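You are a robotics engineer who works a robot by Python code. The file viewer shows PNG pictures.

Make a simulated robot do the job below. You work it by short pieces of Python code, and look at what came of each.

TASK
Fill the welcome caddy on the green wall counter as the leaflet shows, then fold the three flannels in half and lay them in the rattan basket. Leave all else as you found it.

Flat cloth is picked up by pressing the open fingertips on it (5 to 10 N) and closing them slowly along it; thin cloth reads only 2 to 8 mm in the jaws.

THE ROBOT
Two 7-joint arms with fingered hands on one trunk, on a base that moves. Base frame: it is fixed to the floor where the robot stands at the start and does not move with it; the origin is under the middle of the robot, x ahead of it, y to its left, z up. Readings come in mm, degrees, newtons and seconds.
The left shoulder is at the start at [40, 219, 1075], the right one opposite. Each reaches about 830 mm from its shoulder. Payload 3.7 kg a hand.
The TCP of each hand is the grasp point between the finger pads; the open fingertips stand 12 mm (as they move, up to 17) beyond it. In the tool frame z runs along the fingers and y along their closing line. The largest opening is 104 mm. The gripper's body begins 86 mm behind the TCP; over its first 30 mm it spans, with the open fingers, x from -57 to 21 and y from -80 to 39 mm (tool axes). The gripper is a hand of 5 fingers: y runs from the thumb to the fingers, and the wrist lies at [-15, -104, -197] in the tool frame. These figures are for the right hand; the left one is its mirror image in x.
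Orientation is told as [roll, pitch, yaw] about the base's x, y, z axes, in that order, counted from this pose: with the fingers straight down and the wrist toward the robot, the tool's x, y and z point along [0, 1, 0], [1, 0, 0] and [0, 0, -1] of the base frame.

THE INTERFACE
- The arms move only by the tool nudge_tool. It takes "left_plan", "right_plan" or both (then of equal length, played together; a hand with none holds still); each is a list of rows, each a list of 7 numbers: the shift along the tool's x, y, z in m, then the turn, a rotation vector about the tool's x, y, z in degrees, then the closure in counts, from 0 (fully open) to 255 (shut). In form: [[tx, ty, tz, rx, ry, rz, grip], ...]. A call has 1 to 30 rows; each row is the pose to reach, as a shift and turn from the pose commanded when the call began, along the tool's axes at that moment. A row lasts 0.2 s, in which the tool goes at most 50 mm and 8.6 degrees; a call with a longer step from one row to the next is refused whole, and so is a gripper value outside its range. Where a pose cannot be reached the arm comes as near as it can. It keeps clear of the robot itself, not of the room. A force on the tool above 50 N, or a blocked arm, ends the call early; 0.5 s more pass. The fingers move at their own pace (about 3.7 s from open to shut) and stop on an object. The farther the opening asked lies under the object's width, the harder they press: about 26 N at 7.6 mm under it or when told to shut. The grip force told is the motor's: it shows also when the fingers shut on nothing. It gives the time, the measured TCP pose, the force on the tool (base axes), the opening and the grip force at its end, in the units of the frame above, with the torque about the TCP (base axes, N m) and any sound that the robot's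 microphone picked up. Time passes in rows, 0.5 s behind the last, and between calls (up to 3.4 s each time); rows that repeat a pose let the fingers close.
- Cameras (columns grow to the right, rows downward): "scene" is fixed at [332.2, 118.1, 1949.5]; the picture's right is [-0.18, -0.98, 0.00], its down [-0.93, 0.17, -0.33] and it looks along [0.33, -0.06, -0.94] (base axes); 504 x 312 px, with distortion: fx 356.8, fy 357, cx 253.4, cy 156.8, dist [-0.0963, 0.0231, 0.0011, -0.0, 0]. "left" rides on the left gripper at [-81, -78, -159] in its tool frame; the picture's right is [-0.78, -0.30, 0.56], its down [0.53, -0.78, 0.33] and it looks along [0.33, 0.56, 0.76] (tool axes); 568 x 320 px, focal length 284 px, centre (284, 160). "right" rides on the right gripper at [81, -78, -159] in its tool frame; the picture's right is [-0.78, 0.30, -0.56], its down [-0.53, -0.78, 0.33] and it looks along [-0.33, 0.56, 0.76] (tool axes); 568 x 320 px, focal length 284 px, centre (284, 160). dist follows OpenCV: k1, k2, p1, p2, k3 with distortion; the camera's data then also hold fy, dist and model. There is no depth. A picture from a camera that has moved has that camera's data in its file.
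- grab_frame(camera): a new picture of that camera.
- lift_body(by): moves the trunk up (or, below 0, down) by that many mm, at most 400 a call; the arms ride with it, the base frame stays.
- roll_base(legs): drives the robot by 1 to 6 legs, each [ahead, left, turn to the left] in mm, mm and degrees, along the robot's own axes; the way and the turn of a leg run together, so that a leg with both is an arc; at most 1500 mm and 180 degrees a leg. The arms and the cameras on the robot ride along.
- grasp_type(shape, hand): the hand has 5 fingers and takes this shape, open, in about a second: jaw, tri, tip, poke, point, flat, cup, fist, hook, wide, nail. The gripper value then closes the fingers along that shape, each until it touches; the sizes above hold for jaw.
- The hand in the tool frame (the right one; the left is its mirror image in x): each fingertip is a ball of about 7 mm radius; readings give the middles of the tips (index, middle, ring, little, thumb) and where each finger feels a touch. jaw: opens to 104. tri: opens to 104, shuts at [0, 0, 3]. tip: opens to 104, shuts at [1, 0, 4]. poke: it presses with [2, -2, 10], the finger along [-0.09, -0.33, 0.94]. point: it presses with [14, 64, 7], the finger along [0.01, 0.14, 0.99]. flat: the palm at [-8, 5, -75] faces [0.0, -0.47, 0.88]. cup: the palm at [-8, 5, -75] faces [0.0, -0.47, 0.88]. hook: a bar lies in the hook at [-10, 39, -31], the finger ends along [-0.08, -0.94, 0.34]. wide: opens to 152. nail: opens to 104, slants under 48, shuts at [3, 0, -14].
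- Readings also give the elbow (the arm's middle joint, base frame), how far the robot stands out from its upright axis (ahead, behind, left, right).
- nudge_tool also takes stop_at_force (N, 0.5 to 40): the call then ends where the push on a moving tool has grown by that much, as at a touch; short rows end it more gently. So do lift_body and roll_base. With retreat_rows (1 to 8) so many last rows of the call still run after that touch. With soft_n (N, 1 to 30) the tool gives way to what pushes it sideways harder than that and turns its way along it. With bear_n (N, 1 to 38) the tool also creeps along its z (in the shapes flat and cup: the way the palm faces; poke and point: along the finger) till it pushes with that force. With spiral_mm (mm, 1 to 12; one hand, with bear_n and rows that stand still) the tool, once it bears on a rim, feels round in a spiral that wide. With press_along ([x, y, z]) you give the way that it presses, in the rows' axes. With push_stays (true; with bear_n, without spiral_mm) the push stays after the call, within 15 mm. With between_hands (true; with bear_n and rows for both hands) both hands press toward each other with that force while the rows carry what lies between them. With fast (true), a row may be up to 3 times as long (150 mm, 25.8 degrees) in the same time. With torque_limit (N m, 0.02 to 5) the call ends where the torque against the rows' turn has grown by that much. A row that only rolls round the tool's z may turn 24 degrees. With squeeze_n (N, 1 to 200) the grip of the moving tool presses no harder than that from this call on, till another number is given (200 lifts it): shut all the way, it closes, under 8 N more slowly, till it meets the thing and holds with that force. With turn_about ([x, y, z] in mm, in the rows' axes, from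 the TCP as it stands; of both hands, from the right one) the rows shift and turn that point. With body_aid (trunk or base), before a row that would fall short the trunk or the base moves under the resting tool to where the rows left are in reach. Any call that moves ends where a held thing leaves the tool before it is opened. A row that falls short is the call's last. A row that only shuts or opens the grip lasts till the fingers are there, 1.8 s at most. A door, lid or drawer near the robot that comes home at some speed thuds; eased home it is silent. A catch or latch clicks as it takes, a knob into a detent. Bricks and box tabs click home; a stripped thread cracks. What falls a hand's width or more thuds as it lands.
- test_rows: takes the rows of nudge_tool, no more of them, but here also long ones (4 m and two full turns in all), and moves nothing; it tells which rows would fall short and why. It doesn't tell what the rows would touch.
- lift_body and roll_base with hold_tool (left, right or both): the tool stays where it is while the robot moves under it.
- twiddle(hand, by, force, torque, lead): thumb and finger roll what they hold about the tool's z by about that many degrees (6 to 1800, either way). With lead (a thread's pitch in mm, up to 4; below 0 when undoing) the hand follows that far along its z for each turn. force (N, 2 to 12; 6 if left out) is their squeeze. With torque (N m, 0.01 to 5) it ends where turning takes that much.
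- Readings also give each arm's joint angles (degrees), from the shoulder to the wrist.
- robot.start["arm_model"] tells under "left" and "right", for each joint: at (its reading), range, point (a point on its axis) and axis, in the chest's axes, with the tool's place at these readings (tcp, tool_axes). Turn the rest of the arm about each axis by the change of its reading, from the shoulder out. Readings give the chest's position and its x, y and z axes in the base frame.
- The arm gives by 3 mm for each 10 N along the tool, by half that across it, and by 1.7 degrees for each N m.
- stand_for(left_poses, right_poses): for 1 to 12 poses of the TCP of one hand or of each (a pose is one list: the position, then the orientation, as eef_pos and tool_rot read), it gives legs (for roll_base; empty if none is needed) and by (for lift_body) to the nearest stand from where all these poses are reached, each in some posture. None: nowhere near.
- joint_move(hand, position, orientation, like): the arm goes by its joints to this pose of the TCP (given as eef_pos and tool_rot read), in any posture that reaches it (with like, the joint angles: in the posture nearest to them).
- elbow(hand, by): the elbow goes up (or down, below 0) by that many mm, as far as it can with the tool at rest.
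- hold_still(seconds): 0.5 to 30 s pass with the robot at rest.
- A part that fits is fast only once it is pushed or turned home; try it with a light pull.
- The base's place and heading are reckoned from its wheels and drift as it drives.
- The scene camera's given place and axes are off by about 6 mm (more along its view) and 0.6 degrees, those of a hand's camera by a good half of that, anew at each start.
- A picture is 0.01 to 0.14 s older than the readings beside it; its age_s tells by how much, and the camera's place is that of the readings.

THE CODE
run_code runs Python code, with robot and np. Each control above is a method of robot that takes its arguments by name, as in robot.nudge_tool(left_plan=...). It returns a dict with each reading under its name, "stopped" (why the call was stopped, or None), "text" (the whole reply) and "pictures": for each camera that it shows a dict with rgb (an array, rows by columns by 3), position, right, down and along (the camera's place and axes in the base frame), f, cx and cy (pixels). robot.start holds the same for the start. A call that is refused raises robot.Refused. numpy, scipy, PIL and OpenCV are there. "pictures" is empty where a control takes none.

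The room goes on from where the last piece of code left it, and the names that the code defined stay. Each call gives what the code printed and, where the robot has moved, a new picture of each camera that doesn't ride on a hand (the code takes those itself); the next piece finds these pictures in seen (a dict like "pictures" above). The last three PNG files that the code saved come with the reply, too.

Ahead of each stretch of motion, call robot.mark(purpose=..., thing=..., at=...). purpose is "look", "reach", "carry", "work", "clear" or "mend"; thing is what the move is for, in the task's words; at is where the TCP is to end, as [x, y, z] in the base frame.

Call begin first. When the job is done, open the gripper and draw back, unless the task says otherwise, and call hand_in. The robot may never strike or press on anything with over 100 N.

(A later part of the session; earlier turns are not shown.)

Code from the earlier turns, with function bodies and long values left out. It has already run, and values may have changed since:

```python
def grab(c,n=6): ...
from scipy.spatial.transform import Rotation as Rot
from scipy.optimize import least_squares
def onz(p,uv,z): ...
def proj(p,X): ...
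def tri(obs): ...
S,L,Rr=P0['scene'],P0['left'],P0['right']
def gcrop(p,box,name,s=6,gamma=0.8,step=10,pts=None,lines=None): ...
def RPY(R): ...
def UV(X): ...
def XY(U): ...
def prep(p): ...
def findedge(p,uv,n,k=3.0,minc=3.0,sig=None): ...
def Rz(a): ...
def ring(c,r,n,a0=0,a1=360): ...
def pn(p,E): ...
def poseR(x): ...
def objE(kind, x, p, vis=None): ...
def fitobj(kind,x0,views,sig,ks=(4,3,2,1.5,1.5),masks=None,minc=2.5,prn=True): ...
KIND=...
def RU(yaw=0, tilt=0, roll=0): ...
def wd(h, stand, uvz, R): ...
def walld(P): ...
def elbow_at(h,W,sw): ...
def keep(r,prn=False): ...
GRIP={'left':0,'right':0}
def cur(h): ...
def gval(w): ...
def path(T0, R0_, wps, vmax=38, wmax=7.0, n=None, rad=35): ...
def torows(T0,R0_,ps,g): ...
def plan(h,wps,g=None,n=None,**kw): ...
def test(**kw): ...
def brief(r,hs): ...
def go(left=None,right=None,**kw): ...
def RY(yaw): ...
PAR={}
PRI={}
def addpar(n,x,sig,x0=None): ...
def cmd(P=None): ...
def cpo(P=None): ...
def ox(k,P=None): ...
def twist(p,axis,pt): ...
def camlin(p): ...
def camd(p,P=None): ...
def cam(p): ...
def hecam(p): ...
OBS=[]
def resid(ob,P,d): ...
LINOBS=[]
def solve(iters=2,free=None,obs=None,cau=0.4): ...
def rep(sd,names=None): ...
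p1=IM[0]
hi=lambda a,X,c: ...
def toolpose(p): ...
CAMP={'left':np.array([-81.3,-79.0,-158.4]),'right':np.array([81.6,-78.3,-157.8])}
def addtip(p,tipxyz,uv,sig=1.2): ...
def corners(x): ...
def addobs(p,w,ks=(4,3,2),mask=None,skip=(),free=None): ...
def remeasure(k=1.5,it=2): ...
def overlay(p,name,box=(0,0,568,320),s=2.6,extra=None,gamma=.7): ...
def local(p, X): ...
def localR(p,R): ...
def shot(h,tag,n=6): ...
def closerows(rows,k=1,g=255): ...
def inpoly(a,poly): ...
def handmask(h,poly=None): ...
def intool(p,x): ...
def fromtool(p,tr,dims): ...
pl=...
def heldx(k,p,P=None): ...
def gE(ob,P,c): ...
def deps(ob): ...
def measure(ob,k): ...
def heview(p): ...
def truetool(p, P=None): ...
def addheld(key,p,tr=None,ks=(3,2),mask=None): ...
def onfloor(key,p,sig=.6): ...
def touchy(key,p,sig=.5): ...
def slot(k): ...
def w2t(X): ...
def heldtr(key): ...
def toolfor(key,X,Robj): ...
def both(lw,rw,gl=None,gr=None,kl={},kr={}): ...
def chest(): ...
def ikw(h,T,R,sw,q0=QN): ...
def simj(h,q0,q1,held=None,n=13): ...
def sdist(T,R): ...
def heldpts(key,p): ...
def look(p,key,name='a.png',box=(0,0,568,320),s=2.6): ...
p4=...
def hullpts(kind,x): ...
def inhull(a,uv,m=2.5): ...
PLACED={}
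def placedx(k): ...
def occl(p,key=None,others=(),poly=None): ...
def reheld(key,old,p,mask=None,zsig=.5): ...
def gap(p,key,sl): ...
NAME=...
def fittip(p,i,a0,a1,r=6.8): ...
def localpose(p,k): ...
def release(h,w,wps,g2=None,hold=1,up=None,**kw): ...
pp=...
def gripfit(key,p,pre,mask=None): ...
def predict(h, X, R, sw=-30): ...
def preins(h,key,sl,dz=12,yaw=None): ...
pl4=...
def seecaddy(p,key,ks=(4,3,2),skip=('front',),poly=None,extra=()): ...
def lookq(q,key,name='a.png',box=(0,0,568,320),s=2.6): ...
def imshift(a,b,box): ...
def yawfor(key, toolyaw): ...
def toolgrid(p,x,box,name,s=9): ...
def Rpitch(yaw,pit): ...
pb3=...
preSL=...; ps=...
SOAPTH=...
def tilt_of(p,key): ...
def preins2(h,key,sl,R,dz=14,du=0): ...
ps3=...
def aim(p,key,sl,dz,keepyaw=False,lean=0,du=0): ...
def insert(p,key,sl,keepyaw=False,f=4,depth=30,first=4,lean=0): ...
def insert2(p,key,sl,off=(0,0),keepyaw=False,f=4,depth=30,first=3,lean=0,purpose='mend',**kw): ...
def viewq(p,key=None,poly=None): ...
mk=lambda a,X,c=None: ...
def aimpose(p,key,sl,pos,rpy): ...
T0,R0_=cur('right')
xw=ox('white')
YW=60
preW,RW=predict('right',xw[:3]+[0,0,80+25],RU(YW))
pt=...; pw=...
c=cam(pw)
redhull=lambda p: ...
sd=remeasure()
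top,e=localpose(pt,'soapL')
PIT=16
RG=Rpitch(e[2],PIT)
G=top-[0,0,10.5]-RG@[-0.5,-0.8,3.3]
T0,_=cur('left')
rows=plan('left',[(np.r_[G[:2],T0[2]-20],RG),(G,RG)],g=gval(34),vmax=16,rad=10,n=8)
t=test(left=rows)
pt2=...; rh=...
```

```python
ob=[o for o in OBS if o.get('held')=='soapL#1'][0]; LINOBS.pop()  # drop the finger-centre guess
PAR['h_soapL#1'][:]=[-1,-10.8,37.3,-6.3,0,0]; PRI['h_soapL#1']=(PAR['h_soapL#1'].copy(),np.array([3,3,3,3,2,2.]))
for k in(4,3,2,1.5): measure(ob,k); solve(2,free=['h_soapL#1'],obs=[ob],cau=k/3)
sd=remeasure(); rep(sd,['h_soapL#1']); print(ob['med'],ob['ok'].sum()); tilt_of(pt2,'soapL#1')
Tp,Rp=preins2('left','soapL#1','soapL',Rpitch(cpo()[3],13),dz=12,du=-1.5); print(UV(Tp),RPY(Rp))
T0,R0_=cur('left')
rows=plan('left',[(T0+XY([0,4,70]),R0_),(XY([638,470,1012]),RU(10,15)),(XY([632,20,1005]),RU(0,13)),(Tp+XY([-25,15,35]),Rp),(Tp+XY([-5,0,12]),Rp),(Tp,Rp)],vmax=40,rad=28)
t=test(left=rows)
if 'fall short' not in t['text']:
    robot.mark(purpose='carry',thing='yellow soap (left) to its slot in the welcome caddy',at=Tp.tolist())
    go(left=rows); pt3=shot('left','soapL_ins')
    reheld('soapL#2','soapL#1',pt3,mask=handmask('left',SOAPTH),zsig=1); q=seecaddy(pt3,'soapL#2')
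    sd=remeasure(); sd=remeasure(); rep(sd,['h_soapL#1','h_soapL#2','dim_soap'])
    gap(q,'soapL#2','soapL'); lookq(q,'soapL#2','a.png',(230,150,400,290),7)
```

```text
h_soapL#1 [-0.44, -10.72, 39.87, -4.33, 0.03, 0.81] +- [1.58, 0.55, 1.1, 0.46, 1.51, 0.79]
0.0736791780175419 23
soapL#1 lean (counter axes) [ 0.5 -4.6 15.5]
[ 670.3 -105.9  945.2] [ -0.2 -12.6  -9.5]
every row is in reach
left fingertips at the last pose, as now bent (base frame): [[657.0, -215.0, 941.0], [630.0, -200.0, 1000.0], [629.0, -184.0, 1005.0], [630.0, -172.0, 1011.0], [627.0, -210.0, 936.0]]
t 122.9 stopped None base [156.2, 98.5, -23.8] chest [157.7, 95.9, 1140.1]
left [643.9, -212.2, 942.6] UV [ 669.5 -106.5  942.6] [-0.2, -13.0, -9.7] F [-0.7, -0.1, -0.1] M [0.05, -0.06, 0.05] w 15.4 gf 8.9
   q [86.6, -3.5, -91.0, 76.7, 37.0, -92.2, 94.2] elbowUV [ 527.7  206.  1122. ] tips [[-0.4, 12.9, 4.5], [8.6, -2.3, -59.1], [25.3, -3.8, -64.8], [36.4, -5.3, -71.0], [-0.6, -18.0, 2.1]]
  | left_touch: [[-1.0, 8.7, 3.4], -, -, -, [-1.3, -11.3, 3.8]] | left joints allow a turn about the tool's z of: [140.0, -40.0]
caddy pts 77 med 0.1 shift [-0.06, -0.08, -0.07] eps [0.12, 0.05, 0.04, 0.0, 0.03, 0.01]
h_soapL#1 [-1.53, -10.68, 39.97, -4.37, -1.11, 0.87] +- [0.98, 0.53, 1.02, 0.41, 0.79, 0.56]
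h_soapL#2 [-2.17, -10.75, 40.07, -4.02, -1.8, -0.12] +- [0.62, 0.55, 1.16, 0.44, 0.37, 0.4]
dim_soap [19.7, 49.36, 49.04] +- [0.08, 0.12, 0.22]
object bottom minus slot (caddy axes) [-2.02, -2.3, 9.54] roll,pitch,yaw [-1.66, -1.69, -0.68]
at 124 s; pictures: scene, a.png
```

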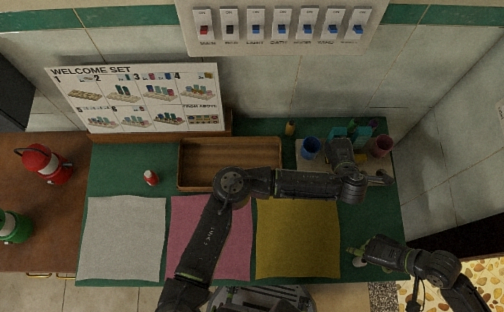

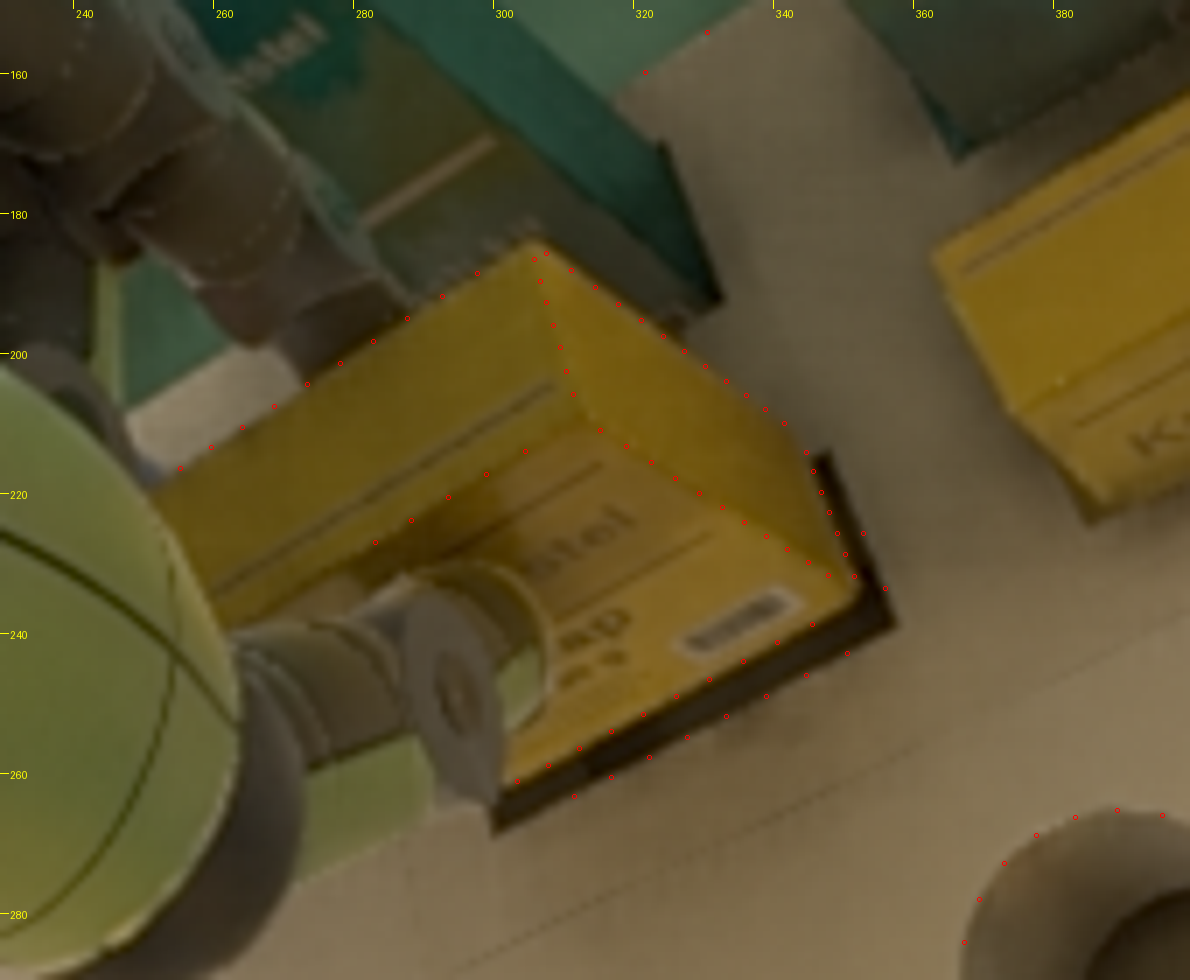

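```python
def holedepth(p,k):
    qq=[o['p'] for o in OBS if o['what']=='caddy' and o['p'].get('tag')==p['tag']][0]; c=cam(qq); X,yw=slot(k); m=cmd(); r=m['rc'] if k[0]=='c' else m['rr'] if k=='h5' else m['rb']
    v=X-c['position']; az=np.degrees(np.arctan2(v[1],v[0])); d=25.
    for kk in(3,2,1.5):
        E=ring(X-[0,0,d],r,16,az-45,az+45); a,n=pn(c,E); e,ok=findedge(qq,a,n,kk,1.5)
        d=least_squares(lambda x:((proj(c,ring(X-[0,0,x[0]],r,16,az-45,az+45)[0])-e)*n).sum(1)[ok],[d],loss='soft_l1',f_scale=.3).x[0]
    return round(d,2)
print([holedepth(p,k) for p,k in [(p4,'cupL'),(pl4,'cupR'),(pl,'cupR'),(pl,'h5'),(pl,'h4'),(L,'cupL'),(L,'h1'),(Rr,'cupR'),(Rr,'h5'),(ps3,'h3'),(pb3,'h3'),(p1,'h5')]])
c=cam(q); xs=fitobj('box',placedx('soapR'),[c],[2,2,4,3,1,1,0,0,0],masks=[lambda a,X:X[:,2]>895]); print(xs[:3]-slot('soapR')[0])
```

```text
[np.float64(25.18), np.float64(25.17), np.float64(25.52), np.float64(25.96), np.float64(26.13), np.float64(25.52), np.float64(25.77), np.float64(25.48), np.float64(25.23), np.float64(25.46), np.float64(25.55), np.float64(25.39)]
box [638.0, -281.4, 869.1, -7.9, 0.1, 1.2, 19.7, 49.4, 49.0] UV [ 674.8 -175.8  869.1] n [46] med 0.1 sd [0.5, 0.3, 0.3, 0.4, 0.4, 0.6]
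[ -2.1  -1.  -24.4]
at 124 s; pictures: none, as the robot has not moved
```

```python
_heldtr=heldtr
BIAS=1.3
def heldtr(key):
    t,Rt=_heldtr(key); h=[o for o in OBS if o.get('held')==key][-1]['p']['hand']
    v=t-CAMP[h]; return t+v*BIAS/abs(v@Rt[:,2]),Rt
gap(q,'soapL#2','soapL')
T0,R0_=cur('left'); Ta,Ra_=aimpose(q,'soapL#2','soapL',(-.2,-.2,2.2),(1,-2,0))
robot.mark(purpose='carry',thing='yellow soap (left) into its slot',at=(Ta-[0,0,27]).tolist())
go(left=torows(T0,R0_,[(T0+(Ta-T0)*[.7,.7,.5],Ra_),(Ta,Ra_)],255))
pt4=shot('left','soapL_ins2')
reheld('soapL#3','soapL#2',pt4,mask=handmask('left',SOAPTH),zsig=.3); q=seecaddy(pt4,'soapL#3')
sd=remeasure(); gap(q,'soapL#3','soapL'); lookq(q,'soapL#3','a.png',(270,170,380,280),10)
```

```text
object bottom minus slot (caddy axes) [-1.19, -1.73, 8.25] roll,pitch,yaw [-1.66, -1.69, -0.68]
t 124.8 stopped None base [156.2, 98.5, -23.8] chest [157.8, 95.9, 1140.1]
left [644.8, -211.9, 935.8] UV [ 670.4 -106.1  935.8] [2.5, -12.9, -9.3] F [-0.6, -0.1, -0.2] M [0.04, -0.04, 0.04] w 15.4 gf 8.5
   q [86.4, -5.5, -91.8, 73.7, 37.2, -93.3, 92.9] elbowUV [ 523.6  196.2 1120.1] tips [[-0.4, 12.9, 4.5], [8.6, -2.3, -59.1], [25.3, -3.8, -64.8], [36.4, -5.3, -71.0], [-0.6, -18.0, 2.1]]
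  | left_touch: [[-0.9, 7.6, 2.8], -, -, -, [-1.1, -12.1, 3.8]] | left joints allow a turn about the tool's z of: [130.0, -40.0]
caddy pts 65 med 0.13 shift [-0.09, -0.04, -0.05] eps [0.01, 0.0, -0.06, -0.01, 0.02, 0.02]
object bottom minus slot (caddy axes) [-0.46, 0.29, 1.86] roll,pitch,yaw [0.64, -1.56, -0.23]
at 126 s; pictures: scene, a.png
```

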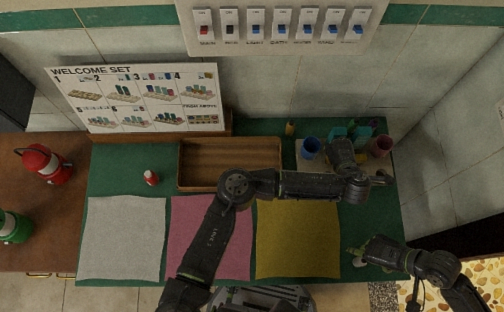

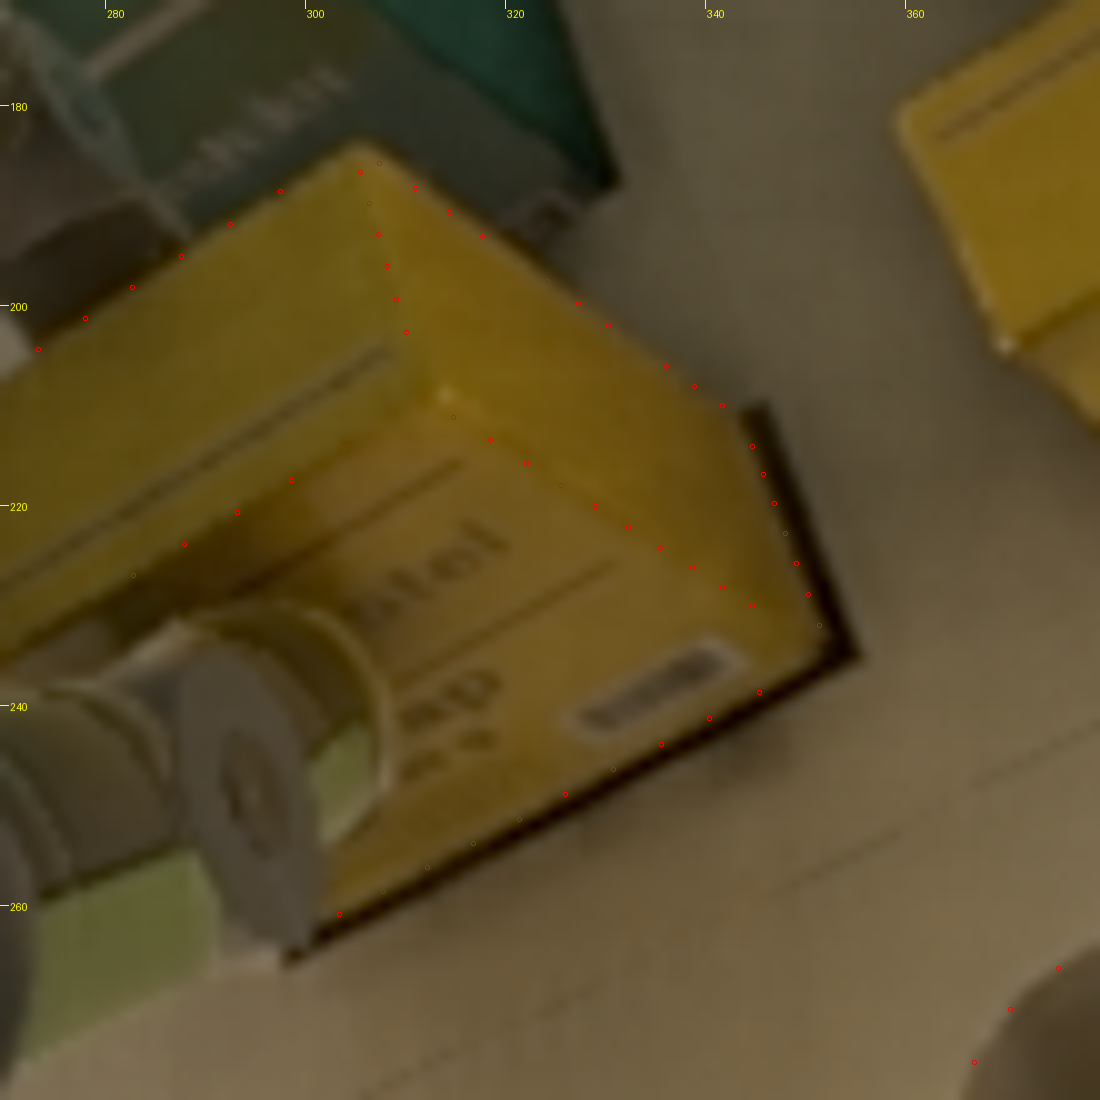

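```python
def down(p,key,sl,xy,rpy,z0,f=3.5,zend=-29,step=4.):
    h=p['hand']; T0,R0_=cur(h); zs=np.r_[z0,np.arange(z0-3,zend-.1,-step)]
    ps_=[aimpose(p,key,sl,(xy[0]+0.5*np.tan(np.radians(-rpy[1]))*max(-z,0),xy[1],z),rpy) for z in zs]; zz=aimpose(p,key,sl,(*xy,0),rpy)[0]
    robot.mark(purpose='carry',thing=NAME[key.split('#')[0]]+' into its place in the welcome caddy',at=(zz-[0,0,25.5]).tolist())
    r=go(**{h:torows(T0,R0_,ps_,255)},stop_at_force=f); d=zz[2]-r[h+'_eef_pos'][2]; print('sunk by',round(d,1)); return d
d=down(q,'soapL#3','soapL',(-.25,-.3),(.6,-1.6,-.1),1.2)
pt5=shot('left','soapL_in'); look(pt5,'soapL#3','a.png',(230,130,400,290),7)
```

```text
t 127.8 stopped None base [156.2, 98.5, -23.8] chest [157.7, 95.7, 1137.8]
left [645.1, -213.2, 909.0] UV [ 670.9 -107.3  909. ] [2.5, -13.0, -9.3] F [-0.6, 0.4, 1.6] M [0.05, -0.03, 0.04] w 15.7 gf 9.3
   q [84.9, -6.0, -94.7, 72.5, 36.6, -91.0, 95.0] elbowUV [ 521.7  193.9 1109.2] tips [[-0.4, 12.9, 4.5], [8.6, -2.3, -59.1], [25.3, -3.8, -64.8], [36.4, -5.3, -71.0], [-0.6, -18.0, 2.1]]
  | left_touch: [[-1.2, 8.4, 3.2], -, -, -, [-1.3, -11.9, 4.3]] | left joints allow a turn about the tool's z of: [130.0, -40.0]
sunk by 24.9
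at 129 s; pictures: scene, a.png
```

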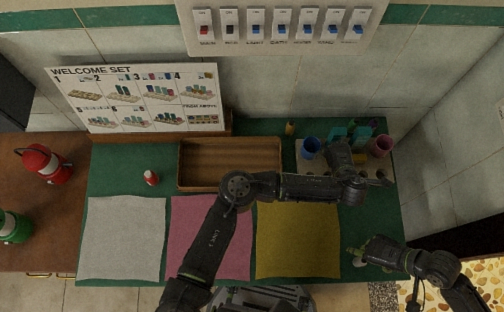

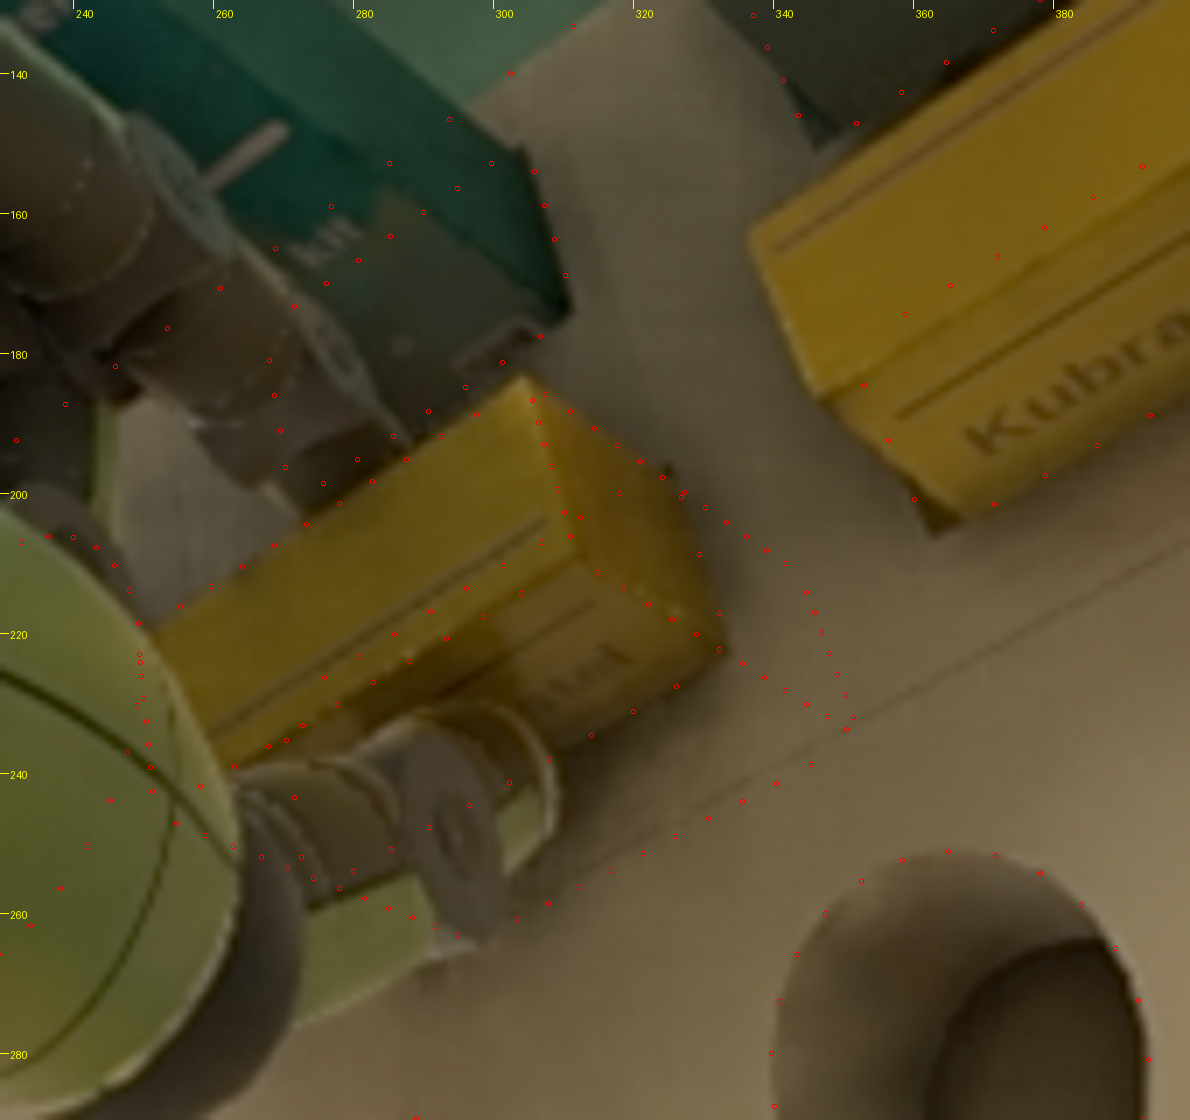

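```python
PLACED['soapL']='soapL'
def handcaps(h,w):
    yt=w/2+7; ch=[[(8.5,yt,3.5,7),(10,yt+6,-14,8),(11.5,30+.45*(yt-16.5),-36,9.5),(13,28,-76,11),(0,-50,-135,24)],
     [(-8.5,yt,3.5,7),(-9.5,yt+13,-11,8),(-10.5,45+.45*(yt-17),-28,10),(-11,30,-72,11),(-15,-55,-135,36)],
     [(-25,-5,-62,7),(-26,-7,-42,8),(-27,15,-36,9),(-30,27,-78,11),(-25,-55,-135,30)],
     [(-39,-9,-52,8),(-42,10,-48,9),(-47,22,-85,11),(-32,-50,-135,26),(-15,-104,-197,48),(-15,-140,-245,48)],
     [(0,-yt,3,7),(1,-yt-8,-15,9),(3,-yt*.6-22,-42,12),(5,-33,-75,20),(0,-45,-115,26)],
     [(20,-78,-165,10),(81,-78,-162,12),(88,-88,-172,24)]]
    out=[]
    for c in ch:
        c=np.array(c,float)
        for a,b in zip(c[:-1],c[1:]): out+=list(np.linspace(a,b,6))
    out=np.array(out)
    if h=='left': out[:,0]*=-1
    return out
def obst():
    o={}
    for k in KIND: o[k]=placedx(k) if k in PLACED else ox(k)
    return o
def clear(h,T,R,w,skip=(),prn=True,obs=None):
    S_=handcaps(h,w); P=S_[:,:3]@R.T+T; r=S_[:,3]; res={}
    res['wall']=(845-UV(P)[:,0]-r).min(); res['sidewall']=(walld(UV(P))-r).min()
    for k,x in (obs or obst()).items():
        if k in skip: continue
        q_=(P-x[:3])@poseR(x)
        if KIND[k]=='box': d=np.linalg.norm(np.maximum(np.abs(q_-[0,0,x[8]/2])-x[6:9]/2,0),axis=1)
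        else:
            rr=np.hypot(q_[:,0],q_[:,1]); cy=lambda r0,hh:np.hypot(np.maximum(rr-r0,0),np.maximum(q_[:,2]-hh,0))
            d=cy(x[7],x[8]) if KIND[k]=='cup' else np.minimum(cy(x[6],x[7]+3),cy(x[8],x[10]))
        res[k]=(d-r).min()
    s=sorted(res.items(),key=lambda a:a[1])[:3]; return [(k,round(float(v),1)) for k,v in s]
stand=(141,125,-14.5,1138)
for h,k,opts in [('left','amber',[(-25,10),(-10,10),(0,10),(20,6),(35,0)]),('right','purple',[(-35,0),(-20,5),(0,8),(0,12),(-20,8)]),('right','green',[(-35,0),(-30,2),(-40,2),(-45,0),(-25,4)])]:
    for yw,tl in opts:
        x=ox(k); R=RU(yw,tl); T=x[:3]+[0,0,72]-R@[0,0,3.5]
        print(h,k,yw,tl,'wd',int(wd(h,stand,UV(T),R)),int(wd(h,stand,UV(T)+[0,0,155],R)),clear(h,T,R,28,skip=(k,)))
for h,sl,opts in [('left','h1',[(-25,10),(0,5),(-20,0)]),('right','h2',[(-35,0),(0,0)]),('right','h3',[(-20,5),(0,0)]),('right','h4',[(0,0),(20,0)])]:
    for yw,tl in opts:
        R=RU(yw,tl); T=slot(sl)[0]+[0,0,72-25.5]-R@[0,0,3.5]; print(h,sl,yw,tl,int(wd(h,stand,UV(T),R)),clear(h,T,R,28))
```

```text
left amber -25 10 wd 498 515 [('wall', 3.0), ('blue', 43.5), ('tealL', 93.0)]
left amber -10 10 wd 501 517 [('wall', 1.9), ('blue', 35.8), ('tealL', 81.6)]
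left amber 0 10 wd 507 523 [('wall', 3.0), ('blue', 31.4), ('tealL', 72.2)]
left amber 20 6 wd 539 557 [('wall', 6.8), ('blue', 28.8), ('tealL', 72.1)]
left amber 35 0 wd 578 597 [('wall', 11.3), ('blue', 31.9), ('tealL', 69.5)]
right purple -35 0 wd 583 603 [('wall', 9.5), ('tealR', 17.5), ('pink', 29.0)]
right purple -20 5 wd 563 581 [('wall', 4.3), ('tealR', 15.3), ('pink', 20.2)]
right purple 0 8 wd 562 578 [('wall', -0.1), ('pink', 13.2), ('tealR', 23.7)]
right purple 0 12 wd 550 564 [('wall', 2.6), ('pink', 10.2), ('tealR', 22.7)]
right purple -20 8 wd 554 570 [('wall', 6.2), ('tealR', 13.2), ('pink', 18.5)]
right green -35 0 wd 579 598 [('wall', 6.9), ('tealR', 11.4), ('tealL', 26.0)]
right green -30 2 wd 569 588 [('wall', 5.1), ('tealR', 6.4), ('tealL', 24.7)]
right green -40 2 wd 576 595 [('wall', 9.2), ('tealR', 10.3), ('tealL', 23.2)]
right green -45 0 wd 588 607 [('wall', 9.0), ('tealR', 15.0), ('purple', 23.3)]
right green -25 4 wd 560 578 [('tealR', 1.7), ('wall', 3.6), ('tealL', 24.3)]
left h1 -25 10 398 [('blue', 14.4), ('soapL', 45.0), ('tealL', 58.5)]
left h1 0 5 430 [('blue', 13.0), ('soapL', 48.4), ('tealL', 67.2)]
left h1 -20 0 423 [('blue', 6.9), ('soapL', 44.0), ('tealL', 57.1)]
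right h2 -35 0 413 [('soapL', 22.0), ('blue', 43.6), ('tealL', 46.1)]
right h2 0 0 397 [('soapL', 22.8), ('tealL', 31.6), ('blue', 32.2)]
right h3 -20 5 382 [('soapL', 24.2), ('soapR', 26.8), ('tealR', 41.0)]
right h3 0 0 401 [('soapL', 22.8), ('soapR', 23.8), ('tealR', 33.0)]
right h4 0 0 412 [('soapR', 22.8), ('pink', 27.1), ('tealR', 32.1)]
right h4 20 0 433 [('soapR', 21.7), ('tealR', 30.9), ('pink', 39.2)]
at 129 s; pictures: none, as the robot has not moved
```

```python
X,e_=tri([(cam(Rr),(305,8)),(cam(pl),(374.8,25.8)),(cam(pl4),(397.7,77)),(cam(ps),(305,37))]); print(UV(X),e_)
X,e_=tri([(cam(p4),(92,29)),(cam(pp),(381,30)),(cam(pw),(464,119))]); print(UV(X),e_)
print('counter back edge',UV(onz(cam(p4),(94,70),PAR['zc'][0])),UV(onz(cam(pl4),(489,60),PAR['zc'][0])))
T0,R0_=cur('left'); mid=XY([655,-35,1015])
rows=release('left',29,[(T0+XY([-4,0,35]),R0_),(T0+XY([-20,15,85]),RU(5,12)),(mid,RU(12,10))],g2=gval(50),up=25,vmax=30,rad=20)
xa=ox('amber'); preA,RA=predict('left',xa[:3]+[0,0,72+38]+XY([-6,0,0]),RU(25,9))
t=test(left=rows); t2=test(left=plan('left',[(mid,RU(12,10)),(preA,RA),(preA-[0,0,36],RA)]))
if 'fall short' not in t['text']+t2['text']:
    robot.mark(purpose='clear',thing='yellow soap (left)',at=mid.tolist())
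    go(left=rows)
    robot.mark(purpose='reach',thing='amber bottle',at=(preA-[0,0,36]).tolist())
    r=keep(robot.grasp_type(shape='tri',hand='left')); GRIP['left']=0
    T0,R0_=cur('left'); ps_=path(T0,R0_,[(preA+XY([-25,-3,18]),RA),(preA,RA)],n=14,rad=20)
    print([round(UV(p_[0])[0]) for p_ in ps_])
```

```text
[ 846.2 -220.5  923. ] [2.1, 1.2, 1.1, 3.7]
[847.4  28.3 923.1] [2.2, 2.0, 0.3]
counter back edge [845.8  21.9 862.5] [ 841.  -308.2  862.5]
every row is in reach
left fingertips at the last pose, as now bent (base frame): [[654.0, -140.0, 1013.0], [627.0, -129.0, 1072.0], [624.0, -113.0, 1077.0], [621.0, -101.0, 1083.0], [624.0, -141.0, 1009.0]]
every row is in reach
left fingertips at the last pose, as now bent (base frame): [[786.0, -99.0, 933.0], [760.0, -92.0, 992.0], [753.0, -77.0, 997.0], [748.0, -65.0, 1002.0], [758.0, -107.0, 930.0]]
t 133.7 stopped None base [156.1, 98.5, -23.8] chest [157.6, 96.2, 1139.3]
left [640.2, -139.3, 1015.1] UV [ 654.2  -35.2 1015.1] [-1.8, -10.0, 2.8] F [-0.5, -0.2, 0.3] M [0.05, -0.03, 0.03] w 50.6 gf 0.0
   q [96.5, 5.0, -88.1, 89.0, 50.5, -105.5, 103.8] elbowUV [ 540.7  251.6 1177.1] tips [[-0.1, 31.6, 4.3], [8.3, -4.4, -47.3], [25.5, -6.9, -56.3], [36.1, -7.8, -62.0], [-0.2, -33.5, 2.9]]
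  | left joints allow a turn about the tool's z of: [180.0, -80.0]
[660, 669, 679, 689, 699, 708, 718, 728, 738, 747, 757, 766, 775, 780]
at 135 s; pictures: scene
```

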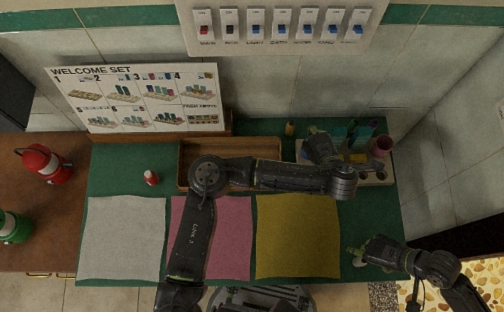

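```python
go(left=torows(T0,R0_,ps_,gval(30)),stop_at_force=6)
pa=shot('left','amber_pre')
BOTTH=[(252,246),(268,236),(304,232),(312,208),(330,190),(345,178),(345,110),(400,100),(568,220),(568,320),(330,305),(290,282),(256,270)]
addobs(pa,'amber',(3,2),mask=handmask('left',BOTTH)); sd=remeasure(); top,e=localpose(pa,'amber'); rep(sd,['dim_bot','o_amber'])
c=cam(pa); gcrop(pa,(200,100,450,320),'a.png',5,0.6,pts=proj(c,objE('bottle',ox('amber'),c)[0]))
```

```text
t 143.2 stopped None base [156.2, 98.5, -23.8] chest [158.3, 96.4, 1140.7]
left [774.4, -101.3, 970.4] UV [780.6  23.8 970.4] [-3.8, -7.7, 15.5] F [-0.4, -0.1, 0.2] M [0.03, -0.03, 0.01] w 31.4 gf 0.1
   q [91.1, 8.9, -89.7, 67.7, 45.9, -93.3, 97.7] elbowUV [ 546.5  271.8 1147.1] tips [[-9.0, 22.3, 4.2], [7.4, 21.7, 3.6], [25.4, -6.9, -54.9], [36.9, -7.8, -61.4], [0.2, -23.5, 2.8]]
  | left joints allow a turn about the tool's z of: [130.0, -40.0]
amber top [ 779.2 -102.6  940.7] UV [785.6  23.3 940.7] rpy [-0.1  0.4 -0.3] reading-camera offset [ 0.8 -0.2 -0.1]
dim_bot [14.41, 58.0, 7.39, 66.0, 80.48] +- [0.05, 0.0, 0.07, 0.3, 0.28]
o_amber [785.67, -97.11, -0.0] +- [1.04, 1.41, 0.0]
at 144 s; pictures: scene, a.png
```

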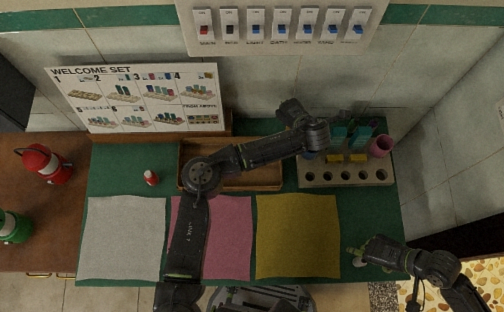

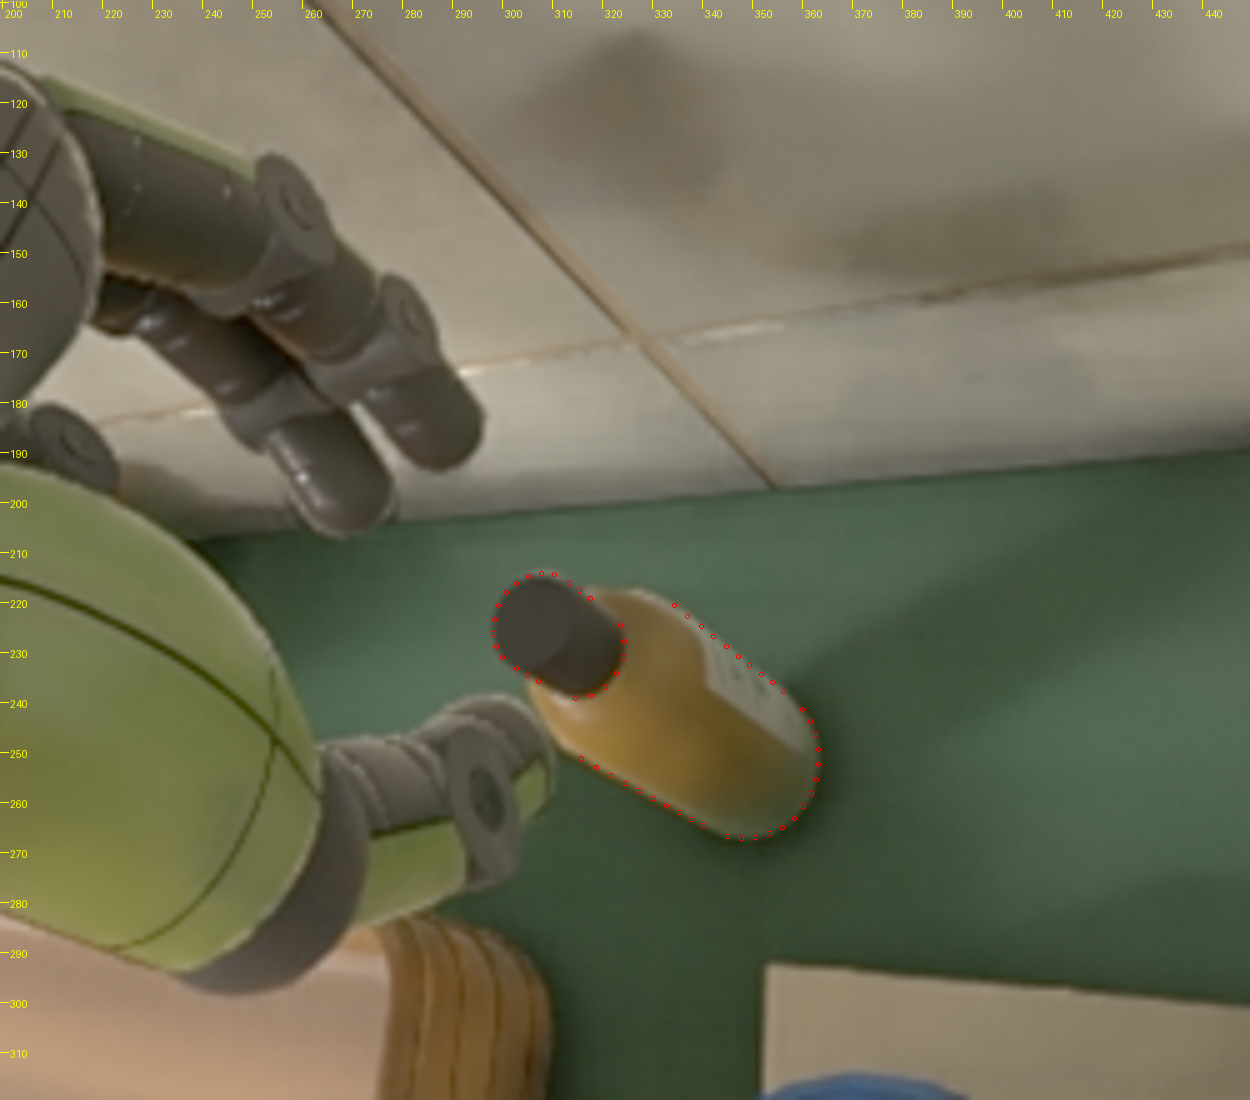

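```python
def capgrip(h,top,RG,name,deep=8.5,sq=10,n=None):
    G=top-[0,0,deep]-RG@[0,1.0,3.5]; T0,_=cur(h)
    robot.mark(purpose='reach',thing=name,at=G.tolist())
    rows=plan(h,[(np.r_[G[:2],T0[2]-15],RG),(G,RG)],g=gval(28),vmax=14,rad=8,n=n)
    t=robot.test_rows(**{h+'_plan':rows}); 
    if 'fall short' in t['text']: print(t['text']); return None
    return go(**{h:closerows(rows,2)},squeeze_n=sq)
r=capgrip('left',top,RA,'amber bottle')
pa2=shot('left','amber_grip')
x=ox('amber'); c=cam(pa2); gcrop(pa2,(220,130,400,300),'a.png',7,0.6,pts=proj(c,objE('bottle',x,c)[0]))
```

```text
t 147.1 stopped None base [156.2, 98.5, -23.8] chest [158.1, 96.5, 1140.3]
left [777.0, -103.2, 936.1] UV [783.5  22.4 936.1] [-4.0, -7.6, 15.9] F [-0.6, 0.4, 1.2] M [0.03, -0.04, 0.01] w 12.5 gf 6.9
   q [88.6, 8.2, -92.3, 66.1, 45.0, -90.1, 100.0] elbowUV [ 546.1  269.  1131.9] tips [[-9.6, 11.7, 4.5], [8.0, 12.2, 4.6], [25.0, -6.3, -61.4], [36.0, -7.2, -67.6], [-0.5, -15.1, 3.3]]
  | left_touch: [[-6.7, 8.1, 4.7], [5.0, 9.8, 8.2], -, -, [-0.7, -9.7, 5.1]] | left joints allow a turn about the tool's z of: [130.0, -40.0]
at 148 s; pictures: scene, a.png
```

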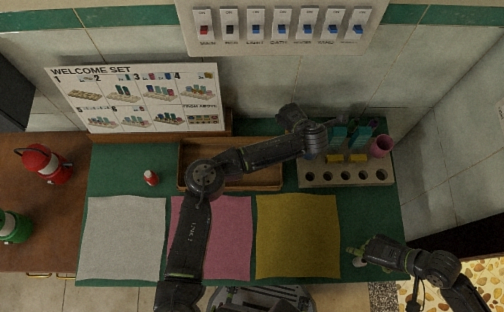

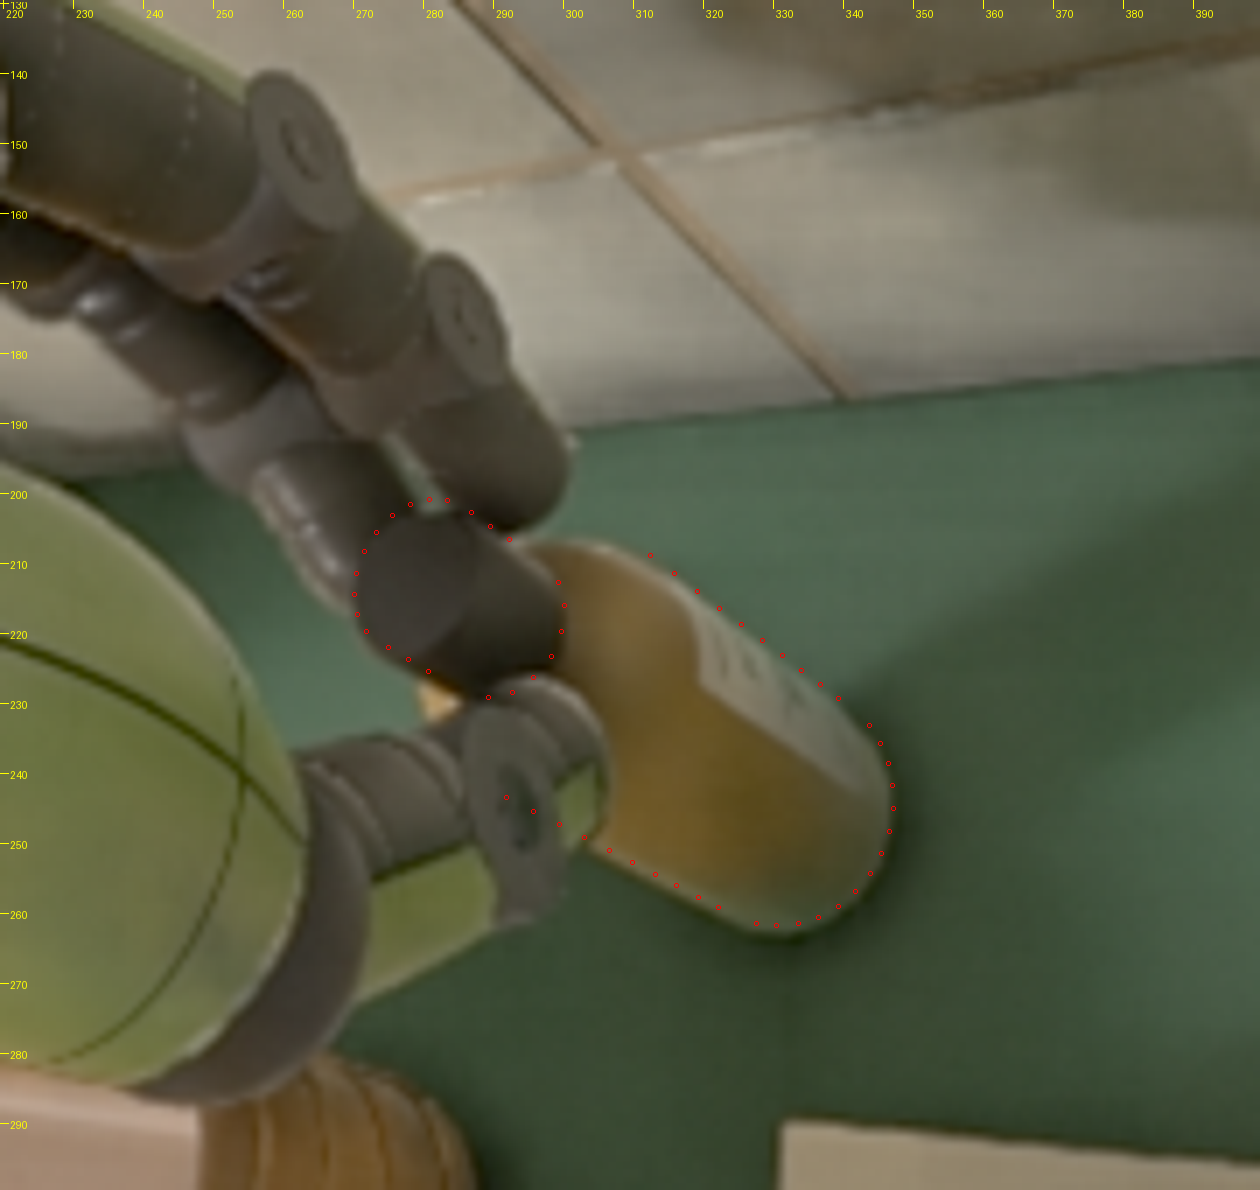

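```python
CAPTH=[(258,236),(266,220),(285,222),(304,226),(312,208),(330,190),(345,178),(345,110),(400,100),(568,220),(568,320),(330,300),(290,272),(262,258)]
def botmask(h): 
    m=handmask(h,CAPTH); return lambda a,X,c=None:m(a,X)
gripfit('amber#1',pa2,pa,mask=botmask('left')); tilt_of(pa2,'amber#1')
def spin(h,key,dyaw):
    # the held round thing's yaw after the hand has turned by dyaw about the vertical
    Ro=cur(h)[1]@heldtr(key)[1]; return np.degrees(np.arctan2(Ro[1,0],Ro[0,0]))+dyaw
Tp,Rp=preins('left','amber#1','h1',dz=10,yaw=spin('left','amber#1',-25)); print(UV(Tp),RPY(Rp),clear('left',slot('h1')[0]+[0,0,50],Rp,28,skip=('amber',)))
T0,R0_=cur('left')
rows=plan('left',[(T0+XY([-6,3,60]),R0_),(XY([745,28,1048]),None),(Tp+XY([8,10,62]),Rp),(Tp,Rp)],vmax=32,rad=28)
t=test(left=rows)
if 'fall short' not in t['text']:
    robot.mark(purpose='carry',thing='amber bottle to its hole in the welcome caddy',at=Tp.tolist())
    go(left=rows); pa3=shot('left','amber_ins')
    reheld('amber#2','amber#1',pa3,mask=botmask('left'),zsig=1); q=seecaddy(pa3,'amber#2')
    sd=remeasure(); sd=remeasure(); rep(sd,['h_amber#1','h_amber#2'])
    gap(q,'amber#2','h1'); lookq(q,'amber#2','a.png',(230,130,450,300),6)
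```

```text
amber#1 [5.45, -8.81, 74.63, -0.13, 0.3, 0.0] n 49 med 0.22
amber#1 lean (counter axes) [ 0.4 -0.4  9.2]
[617.9 -27.2 978.9] [-4.4 -7.1 -9.5] [('blue', 13.8), ('soapL', 48.7), ('tealL', 69.9)]
every row is in reach
left fingertips at the last pose, as now bent (base frame): [[616.0, -137.0, 976.0], [620.0, -119.0, 975.0], [599.0, -94.0, 1041.0], [599.0, -82.0, 1044.0], [591.0, -124.0, 973.0]]
t 152.6 stopped None base [156.2, 98.5, -23.8] chest [157.9, 96.4, 1140.4]
left [605.9, -126.0, 977.6] UV [618.3 -27.5 977.6] [-4.5, -7.2, -9.3] F [-0.2, 0.0, -0.3] M [0.02, -0.02, 0.03] w 12.8 gf 10.3
   q [91.6, 12.5, -88.3, 103.6, 47.9, -98.5, 102.9] elbowUV [ 549.4  292.7 1150. ] tips [[-9.6, 11.7, 4.5], [8.8, 13.0, 4.8], [25.6, -4.0, -66.8], [37.1, -5.3, -69.4], [-0.5, -15.1, 3.3]]
  | left_touch: [[-6.1, 8.4, 4.4], [4.9, 9.6, 8.7], -, -, [-0.3, -10.0, 5.1]] | left joints allow a turn about the tool's z of: [230.0, -90.0]
caddy pts 88 med 0.15 shift [-0.26, 0.06, 0.0] eps [0.1, 0.18, 0.01, -0.01, 0.01, 0.0]
h_amber#1 [5.32, -8.86, 74.59, -0.12, 0.13, 0.0] +- [0.64, 0.5, 1.0, 0.33, 0.3, 0.0]
h_amber#2 [2.83, -8.63, 74.46, -0.32, -1.49, -0.0] +- [0.66, 0.53, 1.18, 0.37, 0.34, 0.0]
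object bottom minus slot (caddy axes) [0.03, -2.96, 9.75] roll,pitch,yaw [-1.75, -0.8, -16.32]
at 154 s; pictures: scene, a.png
```

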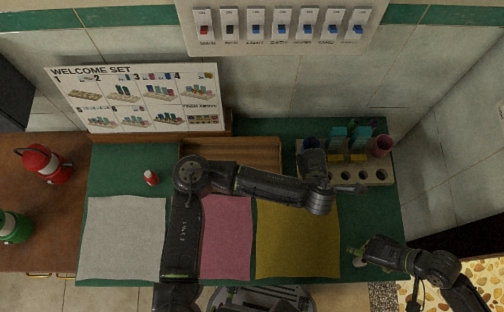

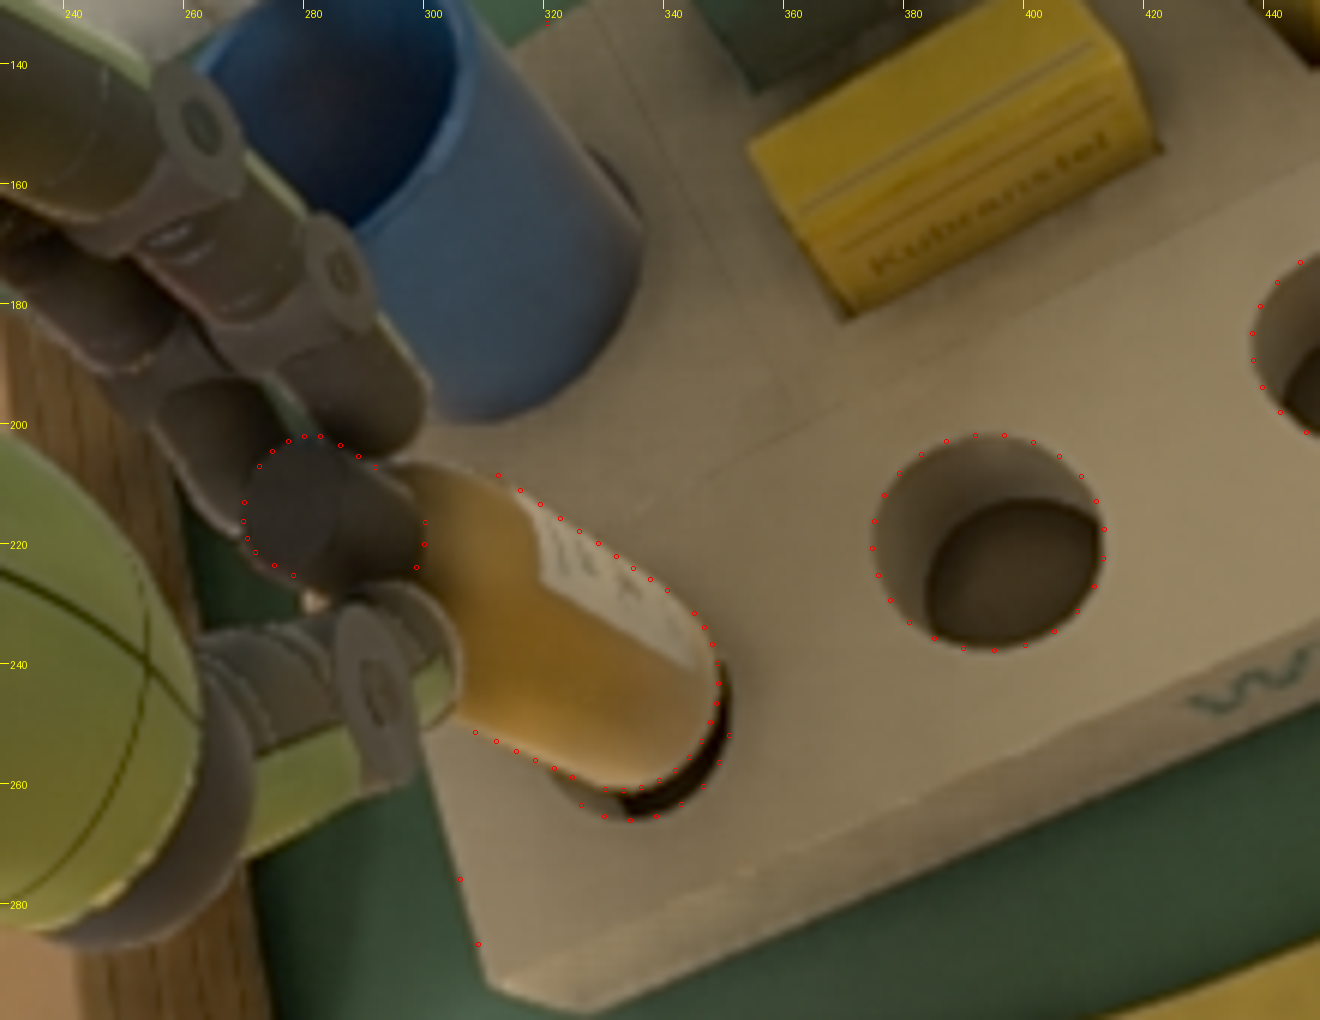

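```python
def objyaw(q,key,sl):
    T,R=truetool(q); Ro=Rz(-slot(sl)[1])@R@heldtr(key)[1]; return np.degrees(np.arctan2(Ro[1,0],Ro[0,0]))
def seat_round(q,key,sl,mask):
    h=q['hand']; k,i=key.split('#'); yo=objyaw(q,key,sl)
    T0,R0_=cur(h); Ta,Ra_=aimpose(q,key,sl,(0,0,2.5),(0,0,yo))
    robot.mark(purpose='carry',thing=NAME[k]+' into its place in the welcome caddy',at=(Ta-[0,0,28]).tolist())
    go(**{h:torows(T0,R0_,[(T0+(Ta-T0)*[.7,.7,.5],Ra_),(Ta,Ra_)],255)})
    p=shot(h,k+'_ins'+i); k2=k+'#'+str(int(i)+1)
    reheld(k2,key,p,mask=mask,zsig=.3); q2=seecaddy(p,k2); remeasure(); Xo,Ro,X,yw=gap(q2,k2,sl)
    box=(270,170,400,290) if h=='left' else (170,170,300,290); lookq(q2,k2,'a.png',box,7)
    if np.linalg.norm((Xo-X)[:2])>2: return q2,k2,None
    e=Rot.from_matrix(Rz(-yw)@Ro).as_euler('xyz',degrees=True)
    e2=e.copy()
    if np.abs(e[:2]).max()>.7: e2[:2]=0
    T0,R0_=cur(h); zs=np.r_[1.6,np.arange(-1.5,-30.1,-4)]
    ps_=[aimpose(q2,k2,sl,(0,0,z),e2) for z in zs]; zz=aimpose(q2,k2,sl,(0,0,0),e2)[0]
    r=go(**{h:torows(T0,R0_,ps_,255)},stop_at_force=3); d=zz[2]-r[h+'_eef_pos'][2]; print('sunk by',round(d,1))
    p=shot(h,k+'_in'); look(p,k2,'b.png',box,7)
    return q2,k2,d
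q,key,d=seat_round(q,'amber#2','h1',botmask('left'))
```

```text
t 154.3 stopped None base [156.2, 98.5, -23.8] chest [157.9, 96.4, 1140.4]
left [605.7, -125.7, 970.7] UV [618.  -27.2 970.7] [-2.6, -7.1, -9.6] F [-0.3, -0.1, -0.3] M [0.03, -0.03, 0.04] w 12.8 gf 9.8
   q [91.4, 11.6, -89.1, 102.6, 47.9, -99.1, 102.1] elbowUV [ 549.1  287.4 1149.1] tips [[-9.6, 11.7, 4.5], [8.8, 13.0, 4.8], [25.6, -4.0, -66.8], [37.1, -5.3, -69.4], [-0.5, -15.1, 3.3]]
  | left_touch: [[-4.5, 8.2, 4.0], [6.6, 9.0, 8.6], -, -, [0.1, -10.3, 5.7]] | left joints allow a turn about the tool's z of: [230.0, -100.0]
caddy pts 75 med 0.12 shift [-0.5, -0.16, -0.01] eps [0.07, 0.04, -0.34, -0.0, 0.02, 0.01]
object bottom minus slot (caddy axes) [0.02, -0.13, 2.82] roll,pitch,yaw [-0.2, -0.41, -16.35]
t 159.4 stopped stopped in row 9 (left hand): the force on the tool changed by as much as was asked; the commanded pose now lies on the row's line, as far along as the tool got base [156.2, 98.5, -23.8] chest [157.8, 96.5, 1140.7]
left [606.0, -125.5, 944.9] UV [618.3 -27.  944.9] [-2.7, -7.1, -9.6] F [-0.5, 0.0, 0.8] M [0.04, -0.03, 0.03] w 12.8 gf 9.7
   q [89.4, 11.6, -91.8, 102.6, 45.6, -97.2, 103.9] elbowUV [ 549.1  287.4 1136.9] tips [[-9.6, 11.7, 4.5], [8.0, 11.8, 4.7], [25.6, -4.0, -66.8], [37.1, -5.3, -69.4], [-0.5, -15.1, 3.3]]
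  | left_touch: [[-5.1, 7.4, 3.9], [5.5, 9.2, 8.2], -, -, [0.1, -9.8, 5.5]] | left joints allow a turn about the tool's z of: [230.0, -90.0] | stopped in row 9 (left hand): the force on the tool changed by as much as was asked; the commanded pose now lies on the row's line, as far along as the tool got
sunk by 23.0
at 160 s; pictures: scene, a.png, b.png
```

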